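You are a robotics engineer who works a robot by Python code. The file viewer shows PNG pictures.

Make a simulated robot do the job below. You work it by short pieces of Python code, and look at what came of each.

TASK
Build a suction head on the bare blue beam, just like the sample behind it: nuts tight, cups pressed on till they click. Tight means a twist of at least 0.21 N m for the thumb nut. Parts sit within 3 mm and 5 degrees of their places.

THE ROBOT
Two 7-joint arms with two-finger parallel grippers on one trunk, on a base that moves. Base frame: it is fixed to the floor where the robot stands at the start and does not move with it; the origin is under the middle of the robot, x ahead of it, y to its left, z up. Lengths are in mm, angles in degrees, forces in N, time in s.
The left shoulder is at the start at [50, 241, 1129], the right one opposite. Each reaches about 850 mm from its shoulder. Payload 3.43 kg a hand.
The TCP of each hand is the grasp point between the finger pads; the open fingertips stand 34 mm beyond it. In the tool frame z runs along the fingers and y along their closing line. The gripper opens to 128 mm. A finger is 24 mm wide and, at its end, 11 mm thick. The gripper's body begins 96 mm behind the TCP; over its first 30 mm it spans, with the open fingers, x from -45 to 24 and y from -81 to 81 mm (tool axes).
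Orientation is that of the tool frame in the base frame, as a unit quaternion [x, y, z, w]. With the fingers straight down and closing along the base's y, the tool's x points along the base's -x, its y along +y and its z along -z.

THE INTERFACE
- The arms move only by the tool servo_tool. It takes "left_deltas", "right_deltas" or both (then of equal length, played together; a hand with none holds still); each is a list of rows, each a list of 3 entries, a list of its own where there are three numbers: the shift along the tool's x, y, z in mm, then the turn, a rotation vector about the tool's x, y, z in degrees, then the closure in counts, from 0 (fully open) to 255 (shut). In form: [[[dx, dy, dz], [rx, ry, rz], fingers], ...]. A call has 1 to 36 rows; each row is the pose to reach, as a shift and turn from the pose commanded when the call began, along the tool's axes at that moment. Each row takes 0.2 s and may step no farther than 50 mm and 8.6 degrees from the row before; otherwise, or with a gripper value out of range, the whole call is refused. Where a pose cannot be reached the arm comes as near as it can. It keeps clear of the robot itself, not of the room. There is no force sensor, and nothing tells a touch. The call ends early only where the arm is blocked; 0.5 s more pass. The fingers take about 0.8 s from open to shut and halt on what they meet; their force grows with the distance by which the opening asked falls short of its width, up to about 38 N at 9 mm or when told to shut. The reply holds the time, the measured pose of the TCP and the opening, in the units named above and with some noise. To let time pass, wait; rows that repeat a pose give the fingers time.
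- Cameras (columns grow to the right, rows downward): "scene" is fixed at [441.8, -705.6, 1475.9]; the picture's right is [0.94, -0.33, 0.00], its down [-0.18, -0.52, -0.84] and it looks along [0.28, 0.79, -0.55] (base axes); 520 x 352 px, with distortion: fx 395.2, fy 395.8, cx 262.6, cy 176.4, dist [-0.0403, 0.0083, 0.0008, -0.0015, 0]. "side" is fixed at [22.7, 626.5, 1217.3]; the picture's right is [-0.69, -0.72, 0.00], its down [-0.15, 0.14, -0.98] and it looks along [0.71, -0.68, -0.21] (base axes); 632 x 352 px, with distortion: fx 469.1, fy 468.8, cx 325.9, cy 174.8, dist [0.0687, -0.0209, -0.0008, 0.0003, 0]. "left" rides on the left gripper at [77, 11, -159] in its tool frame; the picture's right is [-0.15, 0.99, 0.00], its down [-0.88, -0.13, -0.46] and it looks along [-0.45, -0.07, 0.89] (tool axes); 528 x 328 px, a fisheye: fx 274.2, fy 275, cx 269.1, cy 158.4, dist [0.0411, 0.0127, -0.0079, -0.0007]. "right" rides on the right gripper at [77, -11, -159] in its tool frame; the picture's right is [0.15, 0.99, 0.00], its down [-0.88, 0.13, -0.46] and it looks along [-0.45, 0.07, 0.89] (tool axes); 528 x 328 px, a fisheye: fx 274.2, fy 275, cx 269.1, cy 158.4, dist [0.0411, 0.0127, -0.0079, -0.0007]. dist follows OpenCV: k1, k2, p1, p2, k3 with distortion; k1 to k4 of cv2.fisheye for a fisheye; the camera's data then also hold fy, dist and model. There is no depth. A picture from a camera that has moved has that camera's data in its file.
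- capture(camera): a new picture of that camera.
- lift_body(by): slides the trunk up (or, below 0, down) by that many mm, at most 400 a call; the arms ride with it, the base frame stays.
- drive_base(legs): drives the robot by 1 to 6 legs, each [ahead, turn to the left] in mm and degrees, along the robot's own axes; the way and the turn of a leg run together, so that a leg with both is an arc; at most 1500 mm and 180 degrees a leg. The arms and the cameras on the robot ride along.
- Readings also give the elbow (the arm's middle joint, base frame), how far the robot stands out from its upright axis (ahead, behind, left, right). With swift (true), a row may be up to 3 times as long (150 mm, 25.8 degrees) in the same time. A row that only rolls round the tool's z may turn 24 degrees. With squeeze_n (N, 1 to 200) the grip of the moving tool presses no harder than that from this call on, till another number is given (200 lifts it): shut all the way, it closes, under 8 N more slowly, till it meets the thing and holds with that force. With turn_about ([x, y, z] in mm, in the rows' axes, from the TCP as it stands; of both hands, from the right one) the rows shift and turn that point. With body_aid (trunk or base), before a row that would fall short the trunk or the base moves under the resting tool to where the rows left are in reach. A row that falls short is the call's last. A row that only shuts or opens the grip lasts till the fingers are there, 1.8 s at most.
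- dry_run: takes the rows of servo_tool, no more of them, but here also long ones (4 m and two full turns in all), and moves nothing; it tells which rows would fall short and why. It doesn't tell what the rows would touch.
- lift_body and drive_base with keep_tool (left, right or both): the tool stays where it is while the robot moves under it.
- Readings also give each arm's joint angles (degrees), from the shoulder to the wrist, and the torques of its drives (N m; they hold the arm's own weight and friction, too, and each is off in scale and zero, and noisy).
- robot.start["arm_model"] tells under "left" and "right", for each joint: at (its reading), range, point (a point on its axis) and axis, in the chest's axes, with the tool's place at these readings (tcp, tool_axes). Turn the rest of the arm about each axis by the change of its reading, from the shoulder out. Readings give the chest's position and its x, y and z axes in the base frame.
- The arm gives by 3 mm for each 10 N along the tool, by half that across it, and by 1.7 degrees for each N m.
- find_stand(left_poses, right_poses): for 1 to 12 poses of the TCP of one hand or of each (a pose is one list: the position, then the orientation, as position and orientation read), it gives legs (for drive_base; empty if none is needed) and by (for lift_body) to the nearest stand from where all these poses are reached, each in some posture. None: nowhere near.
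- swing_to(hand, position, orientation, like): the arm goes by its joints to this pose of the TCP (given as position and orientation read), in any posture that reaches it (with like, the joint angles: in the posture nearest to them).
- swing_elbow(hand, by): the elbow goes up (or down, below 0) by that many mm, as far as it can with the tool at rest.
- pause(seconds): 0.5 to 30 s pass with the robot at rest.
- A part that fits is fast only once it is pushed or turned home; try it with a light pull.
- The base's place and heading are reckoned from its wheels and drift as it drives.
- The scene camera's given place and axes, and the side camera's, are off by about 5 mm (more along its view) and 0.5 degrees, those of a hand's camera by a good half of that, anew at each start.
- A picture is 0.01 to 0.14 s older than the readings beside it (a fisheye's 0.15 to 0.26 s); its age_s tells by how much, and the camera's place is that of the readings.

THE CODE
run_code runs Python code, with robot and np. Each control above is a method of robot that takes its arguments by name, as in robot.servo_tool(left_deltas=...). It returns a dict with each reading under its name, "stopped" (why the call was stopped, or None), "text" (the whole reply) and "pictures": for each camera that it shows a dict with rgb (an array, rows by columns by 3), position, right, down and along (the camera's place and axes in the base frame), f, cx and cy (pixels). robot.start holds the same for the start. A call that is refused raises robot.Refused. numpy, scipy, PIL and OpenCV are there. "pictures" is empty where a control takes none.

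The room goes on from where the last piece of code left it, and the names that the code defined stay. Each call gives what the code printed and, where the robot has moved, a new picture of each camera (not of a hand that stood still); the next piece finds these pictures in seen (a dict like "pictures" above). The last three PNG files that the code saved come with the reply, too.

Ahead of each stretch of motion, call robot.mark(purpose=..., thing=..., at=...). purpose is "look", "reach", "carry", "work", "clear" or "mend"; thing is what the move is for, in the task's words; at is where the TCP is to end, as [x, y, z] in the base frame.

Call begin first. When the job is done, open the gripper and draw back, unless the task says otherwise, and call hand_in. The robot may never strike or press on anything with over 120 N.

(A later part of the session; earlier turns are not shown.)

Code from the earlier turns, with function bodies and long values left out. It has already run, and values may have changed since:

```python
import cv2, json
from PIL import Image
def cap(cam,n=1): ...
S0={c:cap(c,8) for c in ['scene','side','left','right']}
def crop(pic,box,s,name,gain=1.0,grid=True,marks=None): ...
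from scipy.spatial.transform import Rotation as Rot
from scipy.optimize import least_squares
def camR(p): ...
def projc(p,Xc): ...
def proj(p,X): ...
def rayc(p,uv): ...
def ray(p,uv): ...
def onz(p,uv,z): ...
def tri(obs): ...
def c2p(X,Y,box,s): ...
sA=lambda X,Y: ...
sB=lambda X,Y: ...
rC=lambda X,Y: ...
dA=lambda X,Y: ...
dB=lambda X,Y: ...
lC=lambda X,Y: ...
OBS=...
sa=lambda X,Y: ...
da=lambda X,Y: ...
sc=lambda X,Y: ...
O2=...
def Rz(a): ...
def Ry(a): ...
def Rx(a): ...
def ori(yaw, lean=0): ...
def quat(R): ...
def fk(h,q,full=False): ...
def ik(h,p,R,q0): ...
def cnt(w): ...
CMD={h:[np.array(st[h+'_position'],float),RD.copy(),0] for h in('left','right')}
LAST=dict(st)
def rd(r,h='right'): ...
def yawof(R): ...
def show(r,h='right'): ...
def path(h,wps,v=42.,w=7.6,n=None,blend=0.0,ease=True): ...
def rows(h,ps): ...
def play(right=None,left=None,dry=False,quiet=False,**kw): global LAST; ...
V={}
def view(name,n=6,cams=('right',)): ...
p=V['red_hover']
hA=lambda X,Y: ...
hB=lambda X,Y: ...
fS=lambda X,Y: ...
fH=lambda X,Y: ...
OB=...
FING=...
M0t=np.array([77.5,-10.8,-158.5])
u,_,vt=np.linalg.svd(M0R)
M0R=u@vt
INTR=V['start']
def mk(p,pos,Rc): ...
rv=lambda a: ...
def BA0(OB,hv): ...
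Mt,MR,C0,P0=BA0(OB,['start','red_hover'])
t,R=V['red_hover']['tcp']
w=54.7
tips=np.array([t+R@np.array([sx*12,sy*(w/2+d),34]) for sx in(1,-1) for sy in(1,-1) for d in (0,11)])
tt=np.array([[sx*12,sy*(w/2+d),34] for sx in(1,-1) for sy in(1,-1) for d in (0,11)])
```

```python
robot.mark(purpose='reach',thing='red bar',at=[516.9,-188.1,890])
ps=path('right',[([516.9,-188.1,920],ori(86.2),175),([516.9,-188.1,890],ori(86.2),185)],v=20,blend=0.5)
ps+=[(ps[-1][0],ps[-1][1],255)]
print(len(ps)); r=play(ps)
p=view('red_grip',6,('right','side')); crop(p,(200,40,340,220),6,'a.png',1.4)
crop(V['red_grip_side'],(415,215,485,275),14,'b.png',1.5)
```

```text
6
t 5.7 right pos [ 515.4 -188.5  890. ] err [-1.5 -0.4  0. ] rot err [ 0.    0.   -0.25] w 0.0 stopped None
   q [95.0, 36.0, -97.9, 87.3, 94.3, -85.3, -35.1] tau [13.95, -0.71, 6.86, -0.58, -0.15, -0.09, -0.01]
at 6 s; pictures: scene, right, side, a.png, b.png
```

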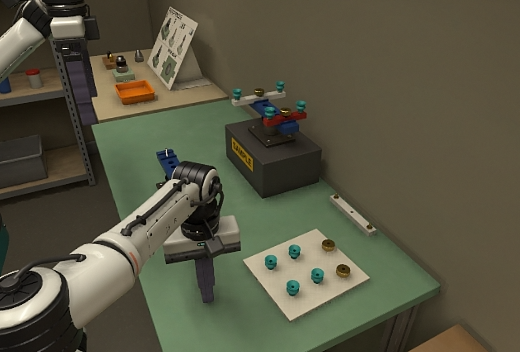

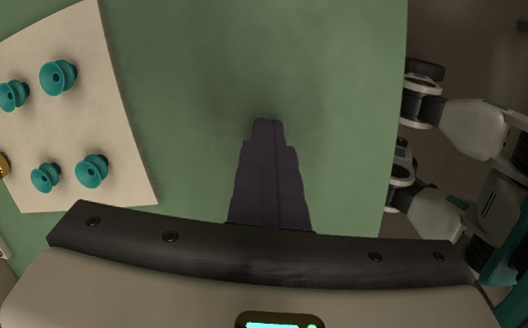

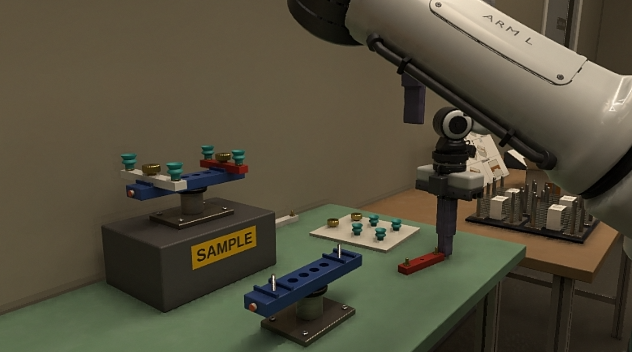

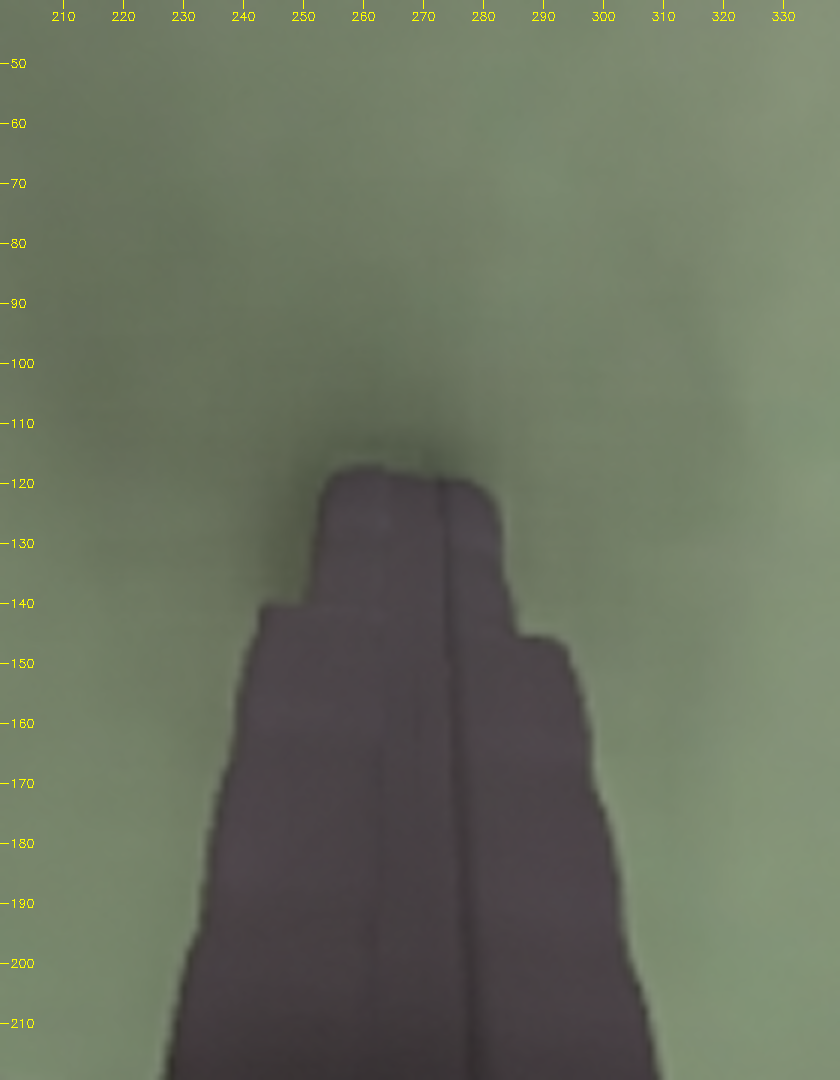

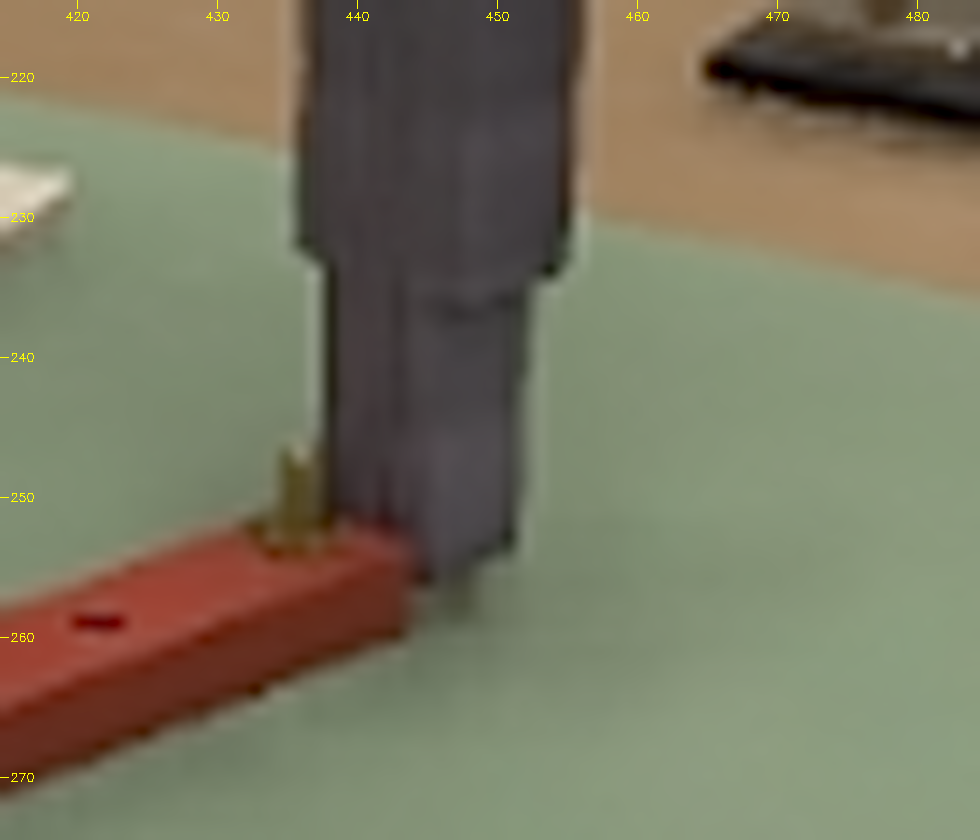

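```python
view('red_grip',8,('side','scene'))
crop(V['red_grip_side'],(385,235,465,285),14,'a.png',1.5)
crop(V['red_grip_scene'],(150,200,260,320),8,'b.png',1.5)
crop(V['red_grip'],(0,0,528,328),2.2,'c.png',1.5)
print(LAST['text'])
```

```text
time_s: 5.7
left_position: [363.6, 80.6, 1192.0]
left_orientation: [0.001, 1.0, 0.0, 0.0]
left_grip_width: 128.1
left_joint angles: [122.6, 22.0, -74.6, 88.9, 122.9, -115.3, 78.8]
left_joint torques: [10.26, -0.08, 5.33, -2.19, 0.02, -0.05, 0.05]
left_elbow: [295.1, 338.9, 1291.4]
right_position: [515.4, -188.5, 890.0]
right_orientation: [-0.682, 0.732, 0.0, 0.0]
right_grip_width: 0.0
right_joint angles: [95.0, 36.0, -97.9, 87.3, 94.3, -85.3, -35.1]
right_joint torques: [13.95, -0.71, 6.86, -0.58, -0.15, -0.09, -0.01]
right_elbow: [311.5, -406.9, 1147.0]
right joints allow a turn about the tool's z of: [210.0, -130.0]
trunk travel left (down, up): [-300.0, 101.0]
robot x, y, heading: [5.2, 2.8, -0.1]
stands out: [583.0, 280.0, 406.0, 473.0]
chest position: [0.7, 0.2, 1127.3]
chest axes: [[1.0, 0.0, 0.0], [0.0, 1.0, -0.0001], [0.0, 0.0001, 1.0]]
at 6 s; pictures: a.png, b.png, c.png
```

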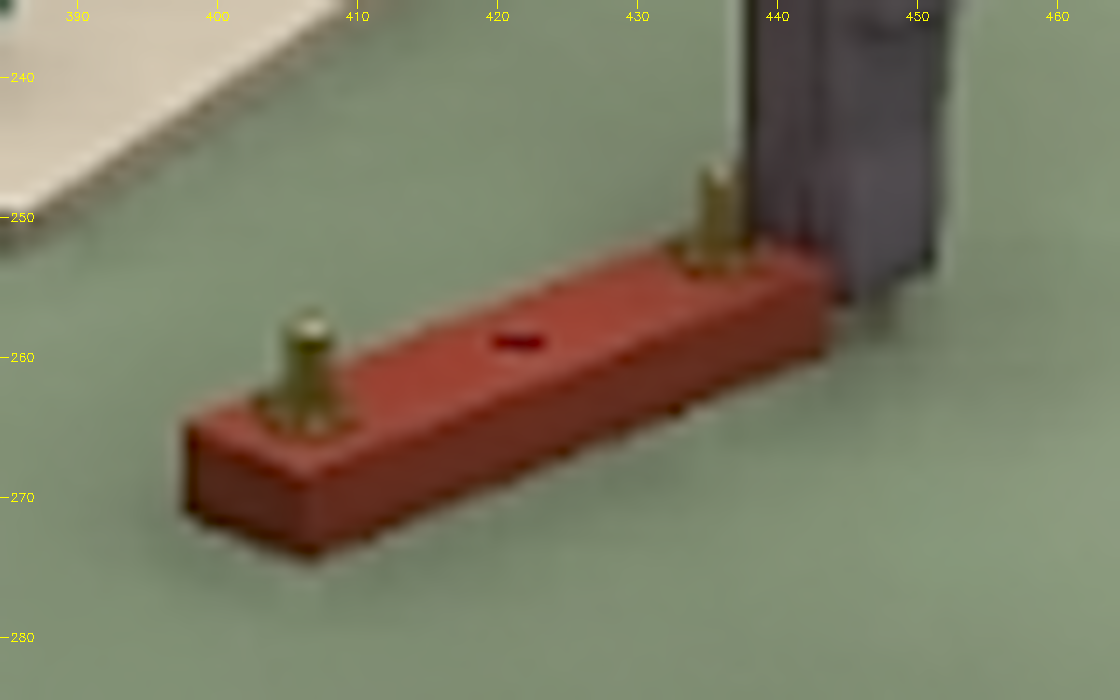

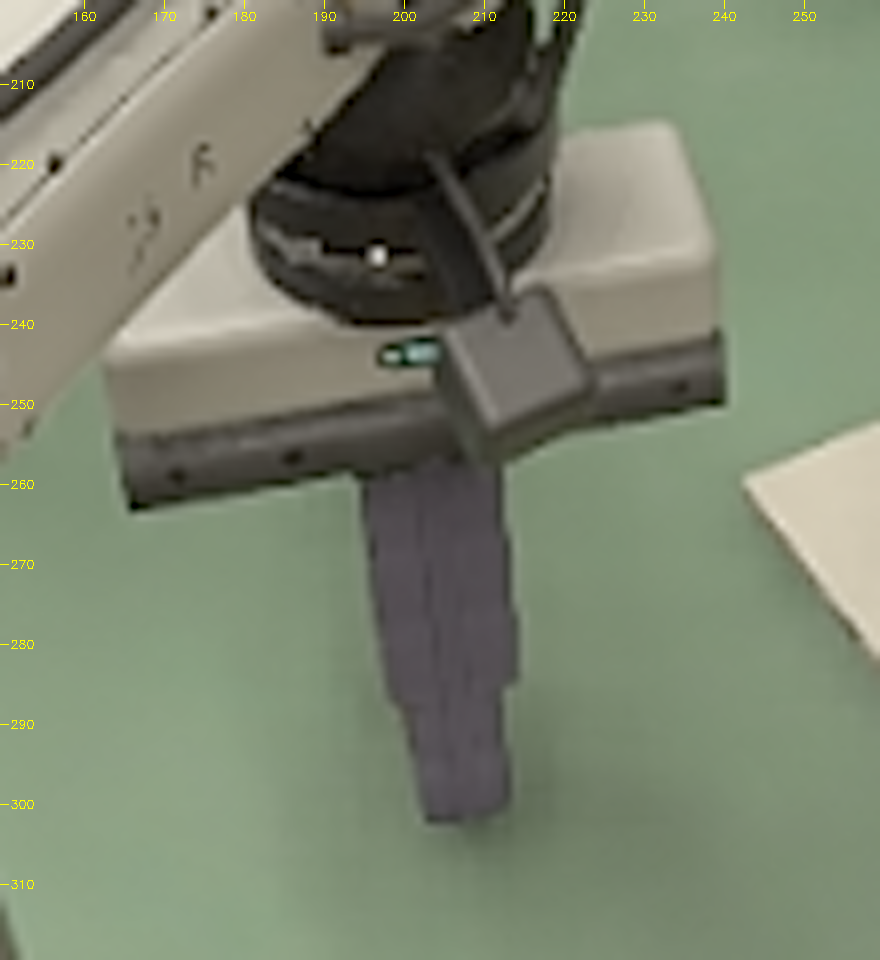

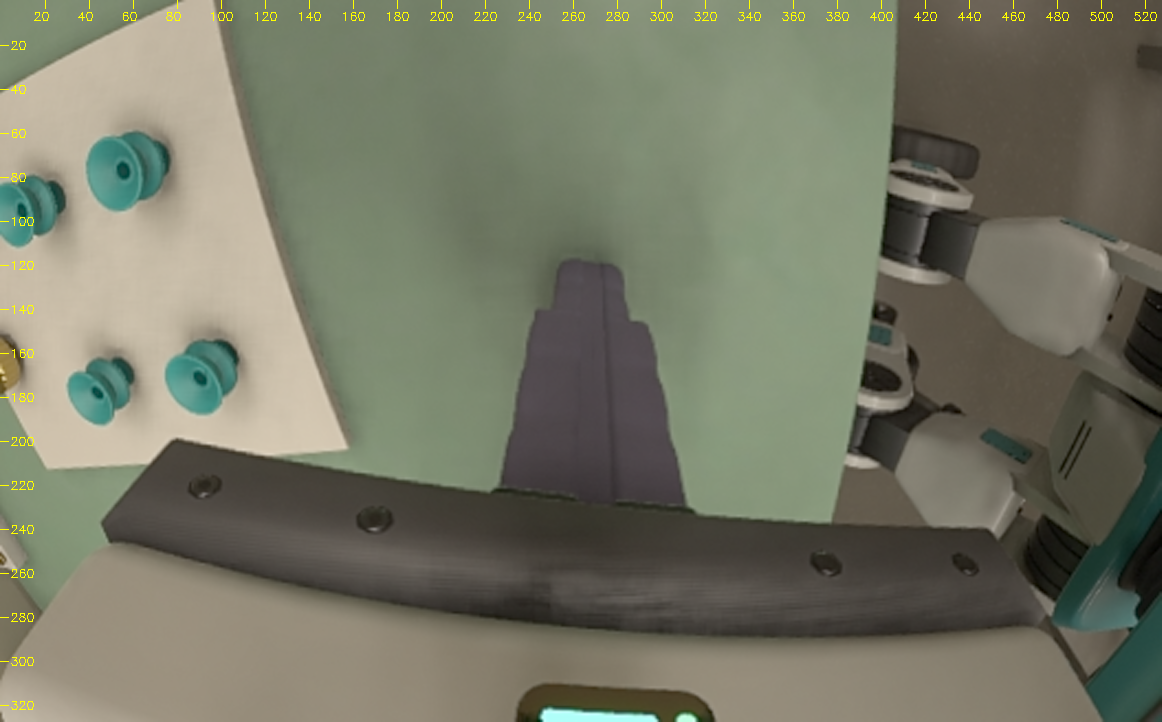

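```python
g=lambda X,Y:c2p(X,Y,(385,235),14)
print('hole',onz(C0['side'],g(518,342),860.7))
b=onz(C0['side'],[g(310,318),g(718,168)],873.7); print(b,np.degrees(np.arctan2(*(b[0]-b[1])[1::-1])),np.linalg.norm(b[0]-b[1]))
g2=lambda X,Y:c2p(X,Y,(415,195),14)
print('before hole',onz(C0['side'],g2(416,774),860.7), onz(C0['side'],[g2(228,757),g2(600,622)],873.7))
t,R=V['red_grip']['tcp']; w=0
tips=np.array([t+R@np.array([sx*12,sy*(w/2+d),34]) for sx in(1,-1) for sy in(1,-1) for d in (0,11)])
crop(V['red_grip_side'],(420,235,465,270),20,'a.png',1.5,marks=proj(C0['side'],tips))
print(V['red_grip']['position'],R.T@(V['red_grip']['position']-t))
```

```text
hole [ 519.6 -112.1  860.7]
[[ 525.77  -71.57  873.7 ]
 [ 519.75 -160.89  873.7 ]] 86.13949023847559 89.52368913052155
before hole [ 516.15 -187.22  860.7 ] [[ 520.09 -143.7   873.7 ]
 [ 513.74 -232.47  873.7 ]]
[ 521.4 -265.1 1047.5] [  75.98  -11.4  -157.5 ]
at 6 s; pictures: a.png
```

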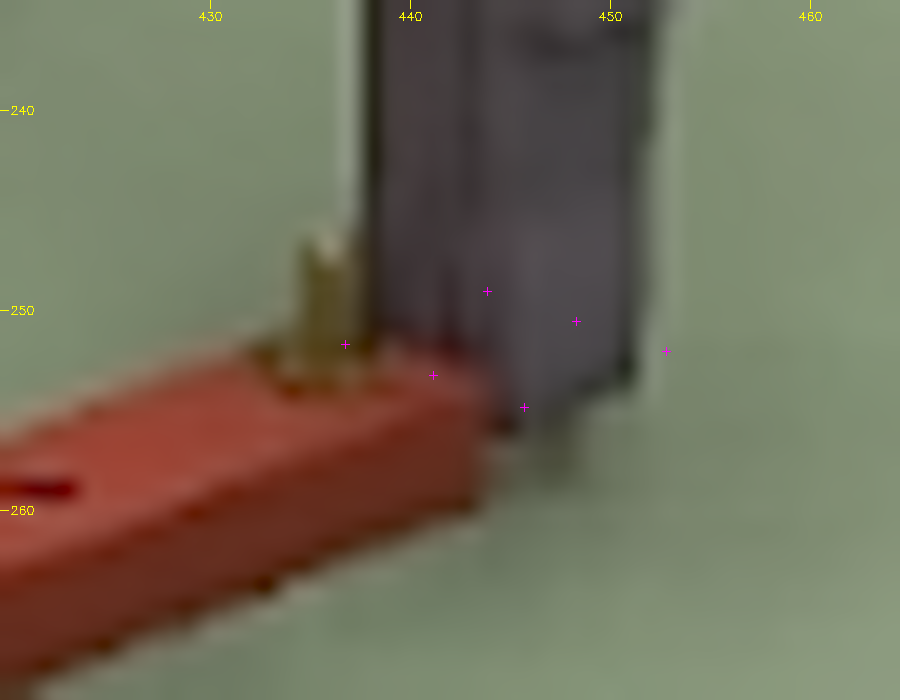

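```python
robot.mark(purpose='mend',thing='red bar',at=[522.3,-116.3,888.3])
ps=[(CMD['right'][0],CMD['right'][1],175)]+path('right',[([522.3,-116.3,888.3],ori(86.2),175)],v=25)
ps=[(a,b,175) for a,b,c in ps]
print(len(ps)); r=play(ps)
p=view('red_pre',6,('right','side')); crop(p,(200,30,340,220),6,'a.png',1.4)
crop(V['red_pre_side'],(385,235,465,285),14,'b.png',1.5)
```

```text
6
t 7.8 right pos [ 521.7 -116.1  886.7] err [-0.6  0.2 -1.6] rot err [ 0.    0.   -0.25] w 40.1 stopped None
   q [93.6, 24.8, -96.2, 81.3, 93.9, -85.9, -29.8] tau [14.27, -0.2, 6.57, -0.49, -0.19, 0.0, -0.02]
at 8 s; pictures: scene, right, side, a.png, b.png
```

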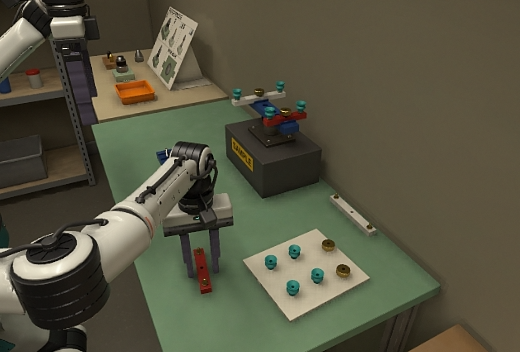

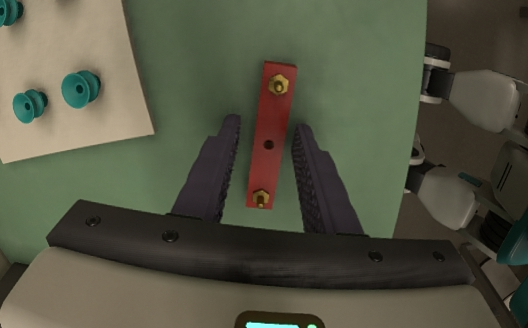

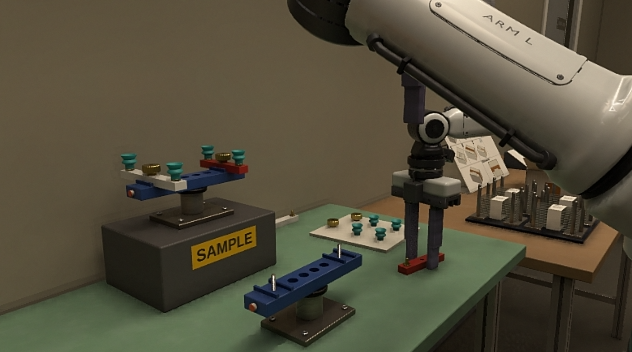

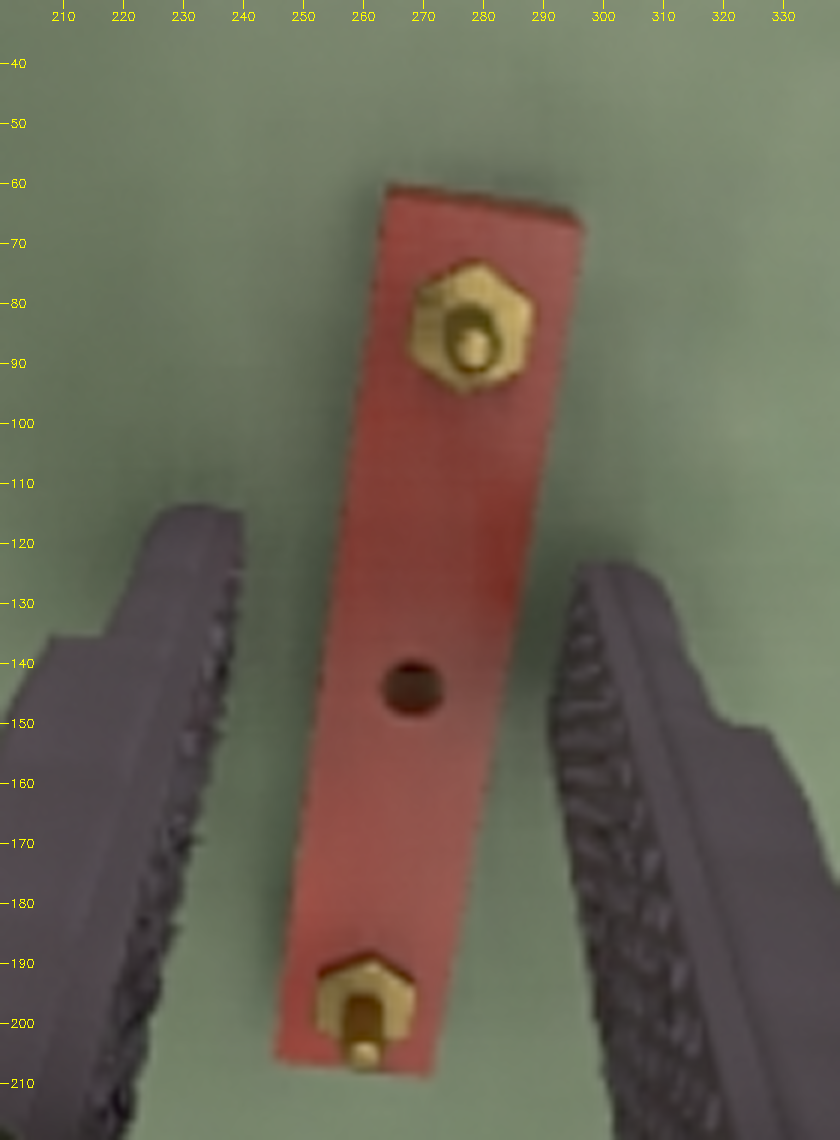

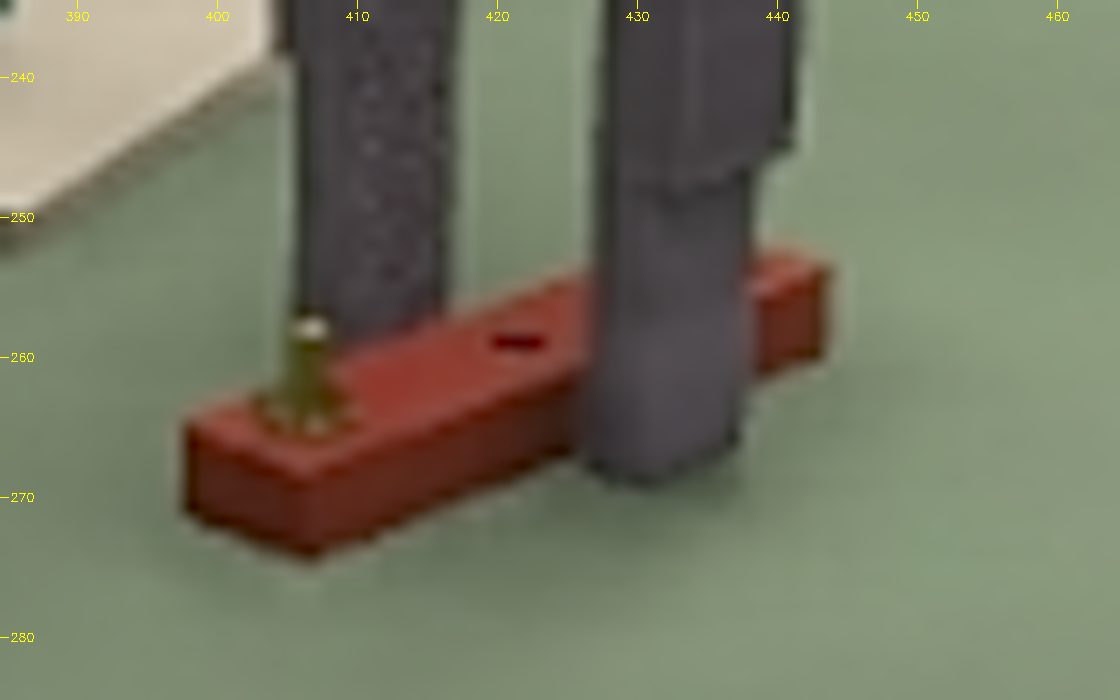

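```python
def tool_pt(uv,z):
    v=rayc(INTR,uv)@MR; X=Mt+v*((z-Mt[2])/v[:,2])[:,None]
    return X[0] if np.ndim(uv)==1 else X
def tool_px(X): return projc(INTR,(np.atleast_2d(np.array(X,float))-Mt)@MR.T)
k=lambda X,Y:c2p(X,Y,(200,30),6)
print(tool_pt(k(412,689),25),tool_pt([k(473,347),k(366,1054)],12))
robot.mark(purpose='reach',thing='red bar',at=[522.3,-116.3,888.3])
r=play([(CMD['right'][0],CMD['right'][1],255)],squeeze_n=25)
p=view('red_grip2',6,('right','side')); crop(p,(200,30,340,220),6,'a.png',1.4)
crop(V['red_grip2_side'],(385,235,465,285),14,'b.png',1.5)
```

```text
[-4.35  2.01 25.  ] [[ 40.37   1.68  12.  ]
 [-49.05   2.67  12.  ]]
t 8.9 right pos [ 521.7 -116.   886.6] err [-0.6  0.3 -1.7] rot err [ 0.    0.   -0.25] w 21.3 stopped None
   q [93.6, 24.8, -96.2, 81.3, 93.9, -85.8, -29.8] tau [14.58, 0.08, 6.64, -0.35, -0.16, -0.06, -0.03]
at 9 s; pictures: scene, right, side, a.png, b.png
```

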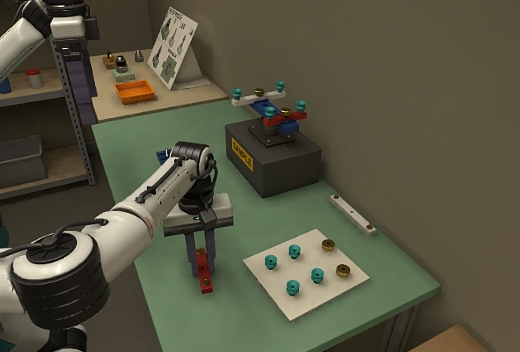

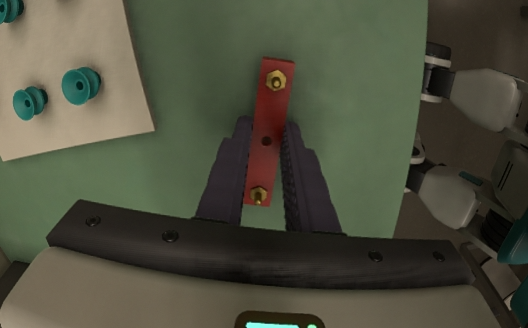

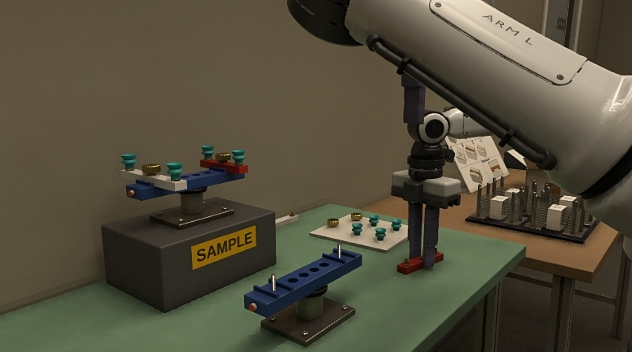

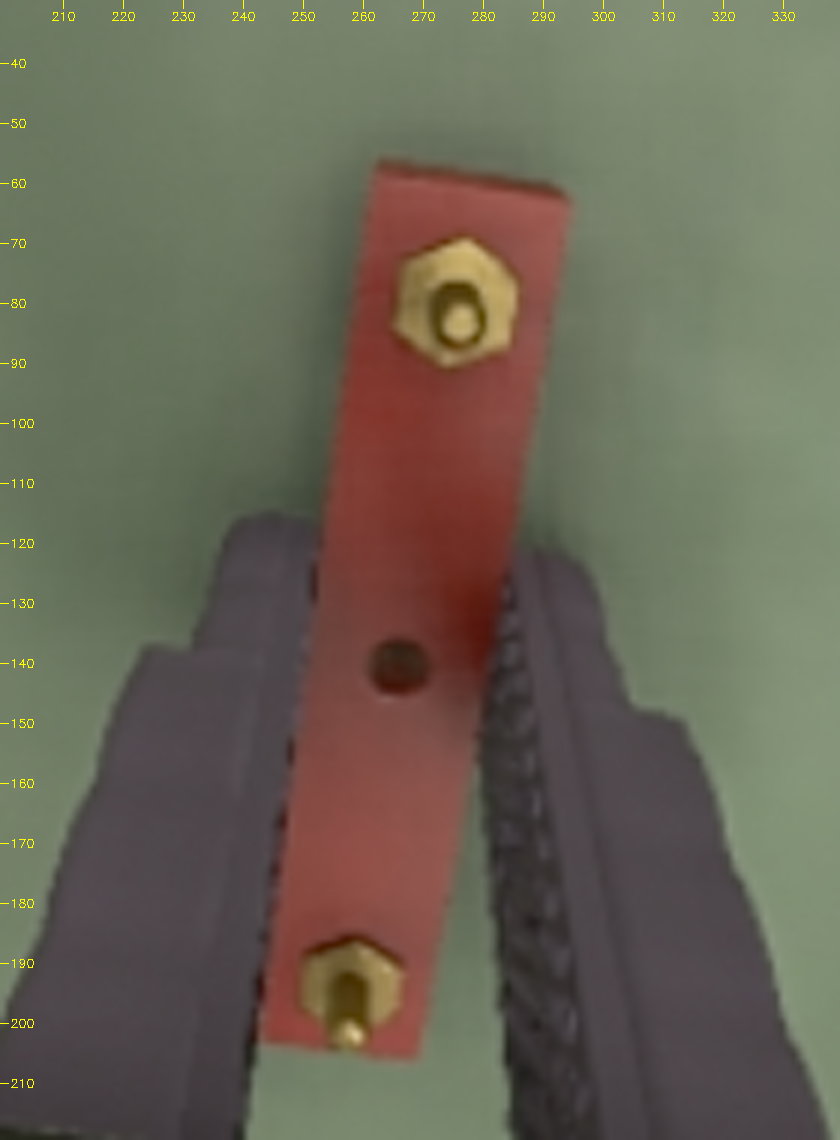

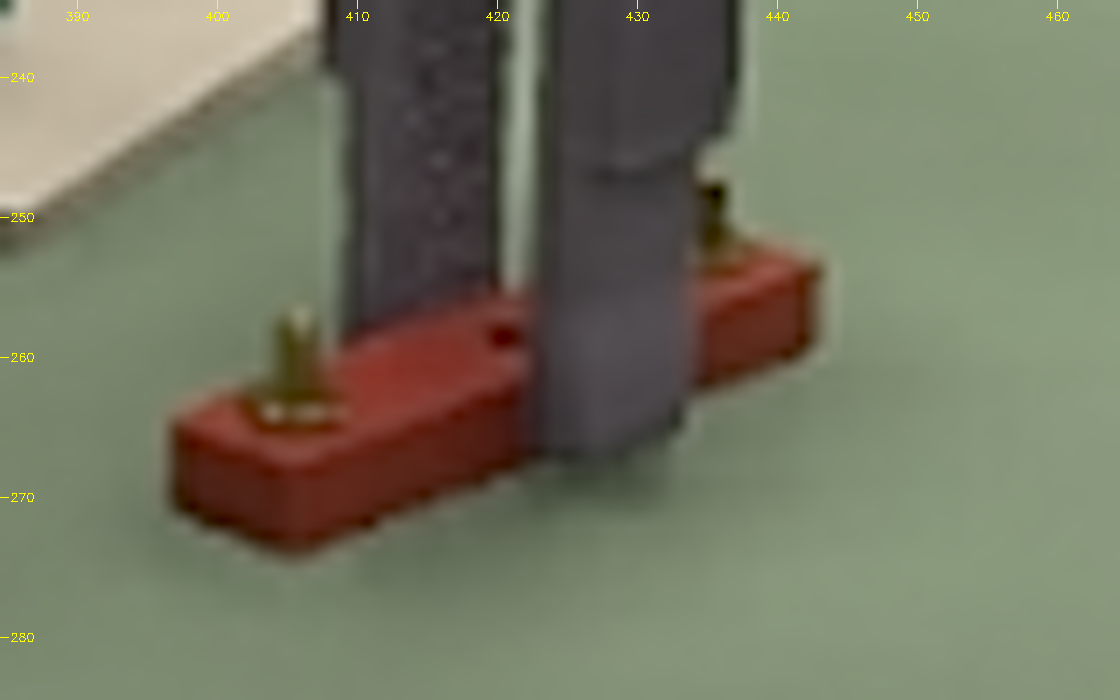

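```python
def setg(ps,g): return [(a,b,g) for a,b,c in ps]
c=CMD['right'][0]
ps=path('right',[(c+[0,0,45],ori(84),255),([365,-120,1010],ori(-15.6),255)],v=40,w=7.8,blend=1.0)
pl=path('left',[([450,380,1188],ori(0),0)],n=len(ps)-3)
print(len(ps)); play(ps,pl,dry=True)
robot.mark(purpose='carry',thing='red bar',at=[535,64,1010])
r=play(ps,pl); print(r['text'])
```

```text
16
every row is in reach
t 12.6 right pos [ 364.2 -119.8 1007.7] err [-0.8  0.2 -2.3] rot err [-0.1   0.13 -0.03] w 21.3 stopped None
   q [114.3, 36.6, -94.7, 116.4, 111.8, -90.4, 94.8] tau [11.45, -0.22, 6.22, -1.86, -0.05, -0.09, 0.02]
t 12.6 left pos [ 449.5  381.5 1188.3] err [-0.5  1.5  0.3] rot err [ 0.    0.   -0.11] w 128.1 stopped None
   q [142.0, 49.1, -116.3, 72.6, 116.9, -113.7, 21.4] tau [9.95, -6.96, 5.34, -1.7, 0.03, -0.05, 0.05]
time_s: 12.6
left_position: [449.5, 381.5, 1188.3]
left_orientation: [0.001, 1.0, 0.0, 0.0]
left_grip_width: 128.1
left_joint angles: [142.0, 49.1, -116.3, 72.6, 116.9, -113.7, 21.4]
left_joint torques: [9.95, -6.96, 5.34, -1.7, 0.03, -0.05, 0.05]
left_elbow: [187.7, 465.4, 1293.2]
right_position: [364.2, -119.8, 1007.7]
right_orientation: [0.136, 0.991, -0.001, -0.001]
right_grip_width: 21.3
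right_joint angles: [114.3, 36.6, -94.7, 116.4, 111.8, -90.4, 94.8]
right_joint torques: [11.45, -0.22, 6.22, -1.86, -0.05, -0.09, 0.02]
right_elbow: [287.2, -408.4, 1236.1]
left joints allow a turn about the tool's z of: [190.0, -160.0]
right joints allow a turn about the tool's z of: [80.0, -270.0]
trunk travel left (down, up): [-300.0, 101.0]
robot x, y, heading: [5.2, 2.8, -0.1]
stands out: [494.0, 280.0, 532.0, 469.0]
chest position: [0.2, -0.4, 1129.0]
chest axes: [[1.0, 0.0, 0.0], [0.0, 1.0, 0.0], [0.0, 0.0, 1.0]]
at 13 s; pictures: scene, right, left, side
```

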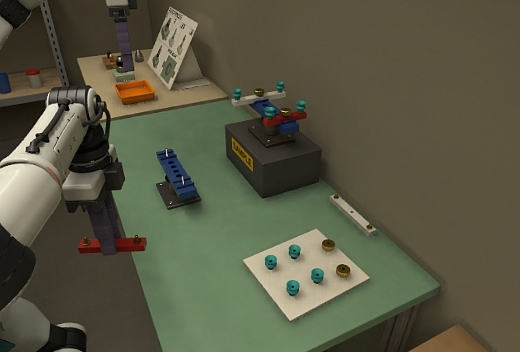

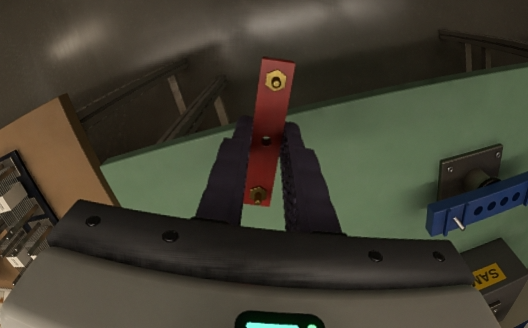

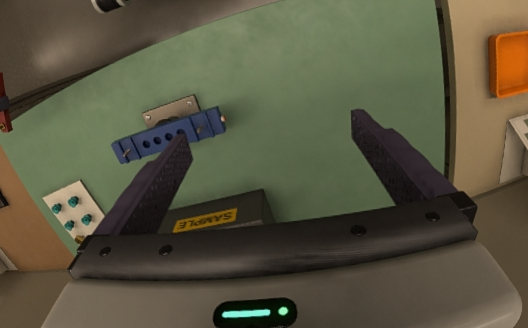

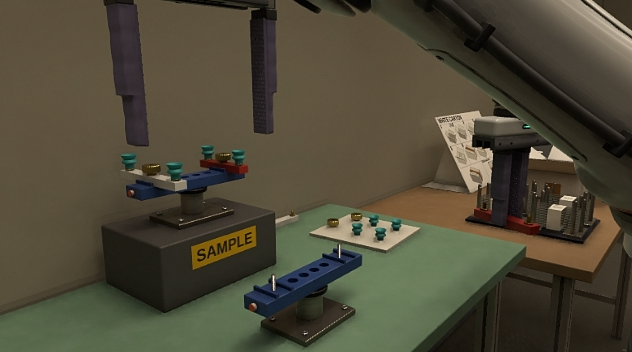

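```python
view('predrive',6,('right','side','scene','left'))
robot.mark(purpose='carry',thing='red bar',at=[538,64,1010])
r=robot.drive_base(legs=[[160,23]]); LAST=r; print(r['text'])
```

```text
time_s: 14.7
left_position: [425.0, 555.5, 1187.9]
left_orientation: [-0.196, 0.981, 0.0, 0.001]
left_grip_width: 128.1
left_joint angles: [141.9, 49.1, -116.2, 72.6, 116.9, -113.7, 21.5]
left_joint torques: [9.39, -6.83, 5.33, -2.09, -0.02, 0.0, 0.01]
left_elbow: [154.1, 535.2, 1293.9]
right_position: [536.8, 59.3, 1009.2]
right_orientation: [-0.06, 0.998, 0.001, 0.0]
right_grip_width: 21.3
right_joint angles: [114.2, 36.9, -94.6, 116.5, 111.7, -90.3, 94.6]
right_joint torques: [10.99, -0.56, 6.32, -2.19, -0.11, -0.05, -0.01]
right_elbow: [580.0, -236.4, 1236.6]
trunk travel left (down, up): [-301.0, 100.0]
robot x, y, heading: [153.9, 28.7, 22.8]
stands out: [495.0, 280.0, 532.0, 471.0]
chest position: [155.6, 31.0, 1129.3]
chest axes: [[0.9234, 0.3838, -0.0002], [-0.3838, 0.9234, 0.0], [0.0002, 0.0, 1.0]]
at 15 s; pictures: scene, right, left, side
```

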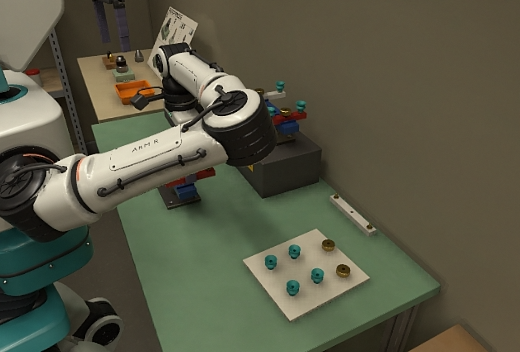

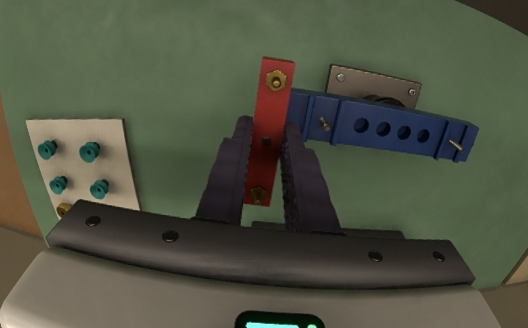

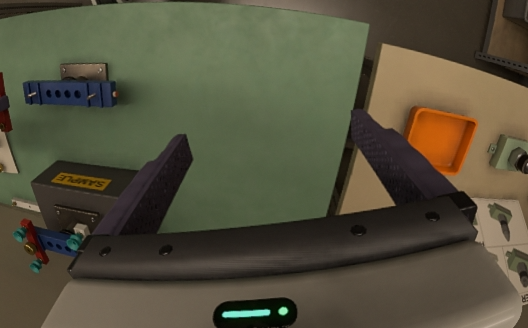

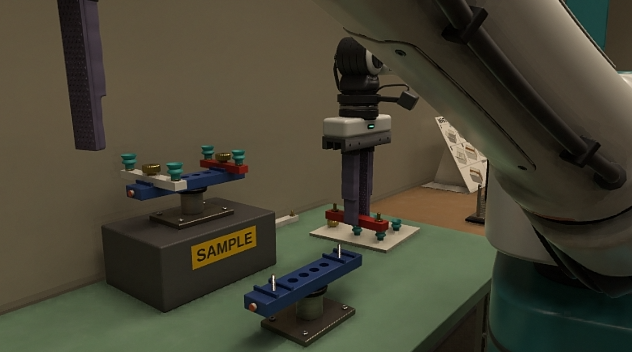

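```python
HD=np.degrees(np.arctan2(0.3838,0.9234)); TB=np.array([155.,31.,0])
for h in CMD: CMD[h][0]=Rz(HD)@CMD[h][0]+TB; CMD[h][1]=Rz(HD)@CMD[h][1]
print(CMD['right'][0],yawof(CMD['right'][1]))
view('b0',10,('right','side','scene','left'))
crop(V['b0'],(235,50,375,215),7,'a.png',1.6)
crop(V['b0'],(345,55,490,170),8,'b.png',1.6)
crop(V['b0_side'],(315,185,400,290),10,'c.png',1.5)
```

```text
[ 538.1    60.28 1010.  ] 6.9696201966584335
at 15 s; pictures: a.png, b.png, c.png
```

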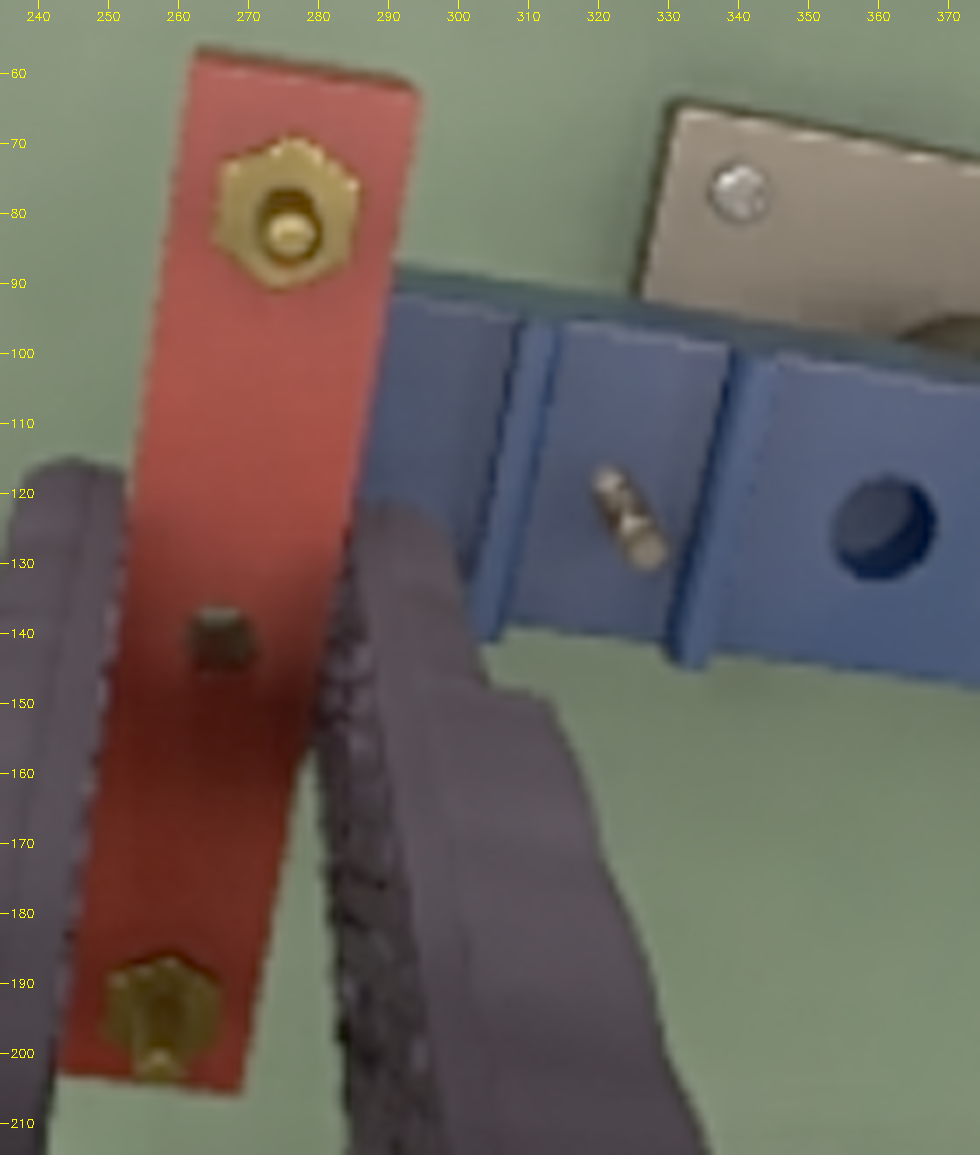

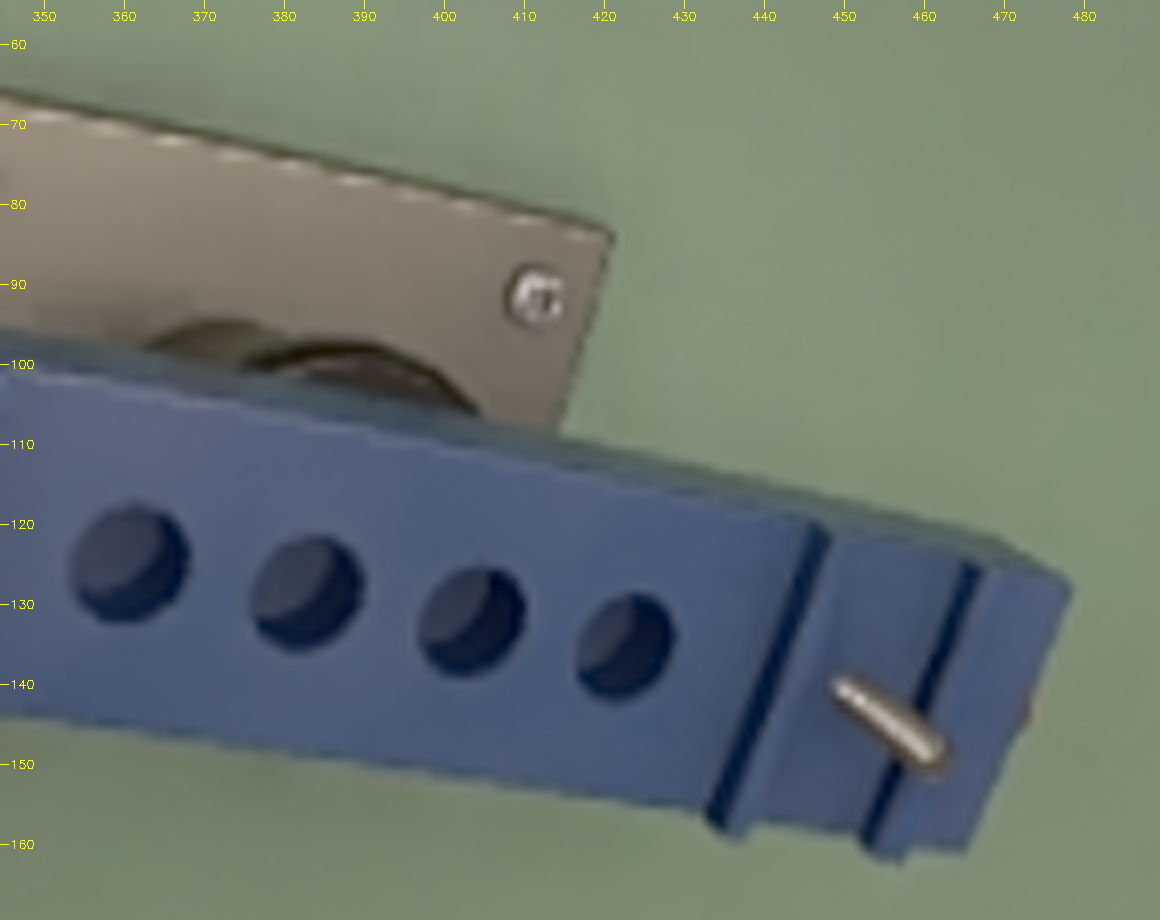

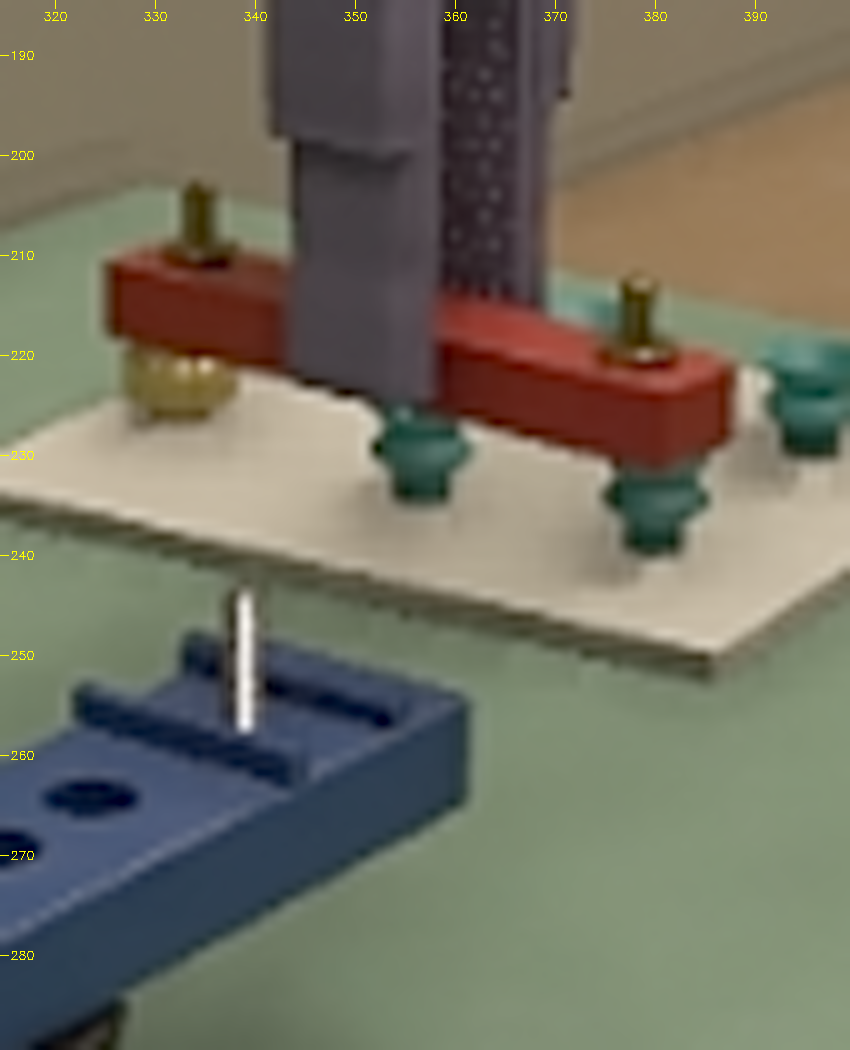

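```python
from scipy.ndimage import map_coordinates, gaussian_filter
def edge_search(img,uv,nrm,rng,wch=None):
    ts=np.arange(-rng-1,rng+1.01,0.125)
    tan=np.c_[-nrm[:,1],nrm[:,0]]; prof=0
    for o in(-0.5,0,0.5):
        Q=uv[:,None,:]+ts[None,:,None]*nrm[:,None,:]+o*tan[:,None,:]
        prof=prof+np.stack([map_coordinates(img[...,c],[Q[...,1],Q[...,0]],order=3,mode='nearest',prefilter=False) for c in range(3)],-1)/3
    g=(prof[:,8:]-prof[:,:-8]); tg=ts[4:-4]
    m=np.linalg.norm(g,axis=2) if wch is None else np.clip(g@np.array(wch,float),0,None)
    m2=m*(np.abs(tg)<=rng)[None]
    i=np.clip(m2.argmax(1),1,len(tg)-2); ar=np.arange(len(uv))
    a,b,c=m[ar,i-1],m[ar,i],m[ar,i+1]; den=a-2*b+c
    off=tg[i]+np.where(den<-1e-9,0.5*(a-c)/np.minimum(den,-1e-9),0).clip(-1,1)*0.125
    ok=(b>=a)&(b>=c)
    return off,b*ok
def fit(pic,model,x0,prj,rngs=(3,2,1.2,1.2),thr=6,prior=None,wch=None,draw=None):
    """model(x)->(pts3d,tangent3d); prj: 3d->px"""
    img=pic['rgbf']; x=np.array(x0,float)
    for rng in rngs:
        X,T=model(x); uv=prj(X); t2=prj(X+0.05*T)-uv; t2/=np.linalg.norm(t2,axis=1,keepdims=True); n=np.c_[t2[:,1],-t2[:,0]]
        off,sg=edge_search(img,uv,n,rng,wch); ok=(sg>thr)&(uv[:,0]>2)&(uv[:,0]<img.shape[1]-3)&(uv[:,1]>2)&(uv[:,1]<img.shape[0]-3); E=uv+off[:,None]*n
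        def f(x):
            r=(((prj(model(x)[0])-E)*n).sum(1))[ok]/0.2
            return r if prior is None else np.r_[r,prior(x)]
        s=least_squares(f,x,loss='cauchy'); x=s.x
    res=s.fun[:ok.sum()]*0.2
    info=dict(n=int(ok.sum()),N=len(ok),mad=float(np.median(np.abs(res))),E=E[ok],uv=prj(model(x)[0]))
    return x,info
def circ(c,r,n=48,a0=0,a1=360):
    a=np.radians(np.linspace(a0,a1,n,endpoint=(a1-a0<360))); 
    return np.array(c)+r*np.c_[np.cos(a),np.sin(a),0*a], np.c_[-np.sin(a),np.cos(a),0*a]
def seg(a,b,n):
    a=np.array(a,float);b=np.array(b,float); t=np.linspace(0,1,n)[:,None]; d=(b-a)/np.linalg.norm(b-a)
    return a+t*(b-a),np.repeat(d[None],n,0)
def cat(L): return np.vstack([l[0] for l in L]),np.vstack([l[1] for l in L])
def overlay(pic,box,s,name,infos,gain=1.5):
    c=crop(pic,box,s,None,gain)
    for inf in infos:
        for u in inf['uv']: cv2.circle(c,(int((u[0]-box[0]+.5)*s),int((u[1]-box[1]+.5)*s)),1,(255,255,0),-1)
        for u in inf.get('E',[]): cv2.circle(c,(int((u[0]-box[0]+.5)*s),int((u[1]-box[1]+.5)*s)),1,(255,0,255),-1)
    if name: Image.fromarray(c).save(name)
    return c
def fitcircle(pic,prj,c0,r0,**kw):
    x,inf=fit(pic,lambda x:circ([x[0],x[1],c0[2]],x[2]),[c0[0],c0[1],r0],prj,**kw)
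    return np.array([x[0],x[1],c0[2]]),x[2],inf
def hcam(p,pose=None):
    t,R=p['cmd'] if pose is None else pose
    return mk(p,t+R@Mt,MR@R.T)
p=V['b0']; cam=hcam(p); prj=lambda X:proj(cam,X)
bB=lambda X,Y:c2p(X,Y,(345,55),8); bA=lambda X,Y:c2p(X,Y,(235,50),7)
infs=[];H=[]
for uv in [bB(627,647),bB(472,622),bB(307,594),bB(130,564)]:
    c,r_,inf=fitcircle(p,prj,onz(cam,uv,926),7); infs.append(inf); H.append(c); print(c,r_,inf['n'],inf['mad'])
H=np.array(H); print(np.linalg.norm(np.diff(H,axis=0),axis=1))
print('stud',onz(cam,bA(648,549),950),onz(cam,bA(609,484),926),onz(cam,bB(930,753),950),onz(cam,bB(845,688),926))
c,r_,inf=fitcircle(p,tool_px,tool_pt(bA(222,640),25),3.6); print('hole',c,r_,inf['mad']); infs.append(inf)
c,r_,inf=fitcircle(V['red_grip2'],tool_px,tool_pt(bA(222,640),25),3.6); print('hole',c,r_,inf['mad'])
overlay(p,(250,105,440,165),6,'a.png',infs)
```

```text
[514.49 221.66 926.  ] 7.601125325259466 48 0.048553163767646984
[517.92 197.9  926.  ] 7.688658396528309 48 0.0456114017790004
[521.21 174.11 926.  ] 7.6788797268290185 48 0.08081352823267435
[524.48 150.2  926.  ] 7.687271311438275 48 0.06769230436894744
[24.01 24.02 24.13]
stud [529.3  111.24 950.  ] [529.34 110.83 926.  ] [508.37 256.11 950.  ] [509.06 259.45 926.  ]
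hole [-2.79  0.46 25.  ] 3.555851798235321 0.23841754288421702
hole [-1.83  0.08 25.  ] 3.7089441472812097 0.0919212002198278
at 15 s; pictures: a.png
```

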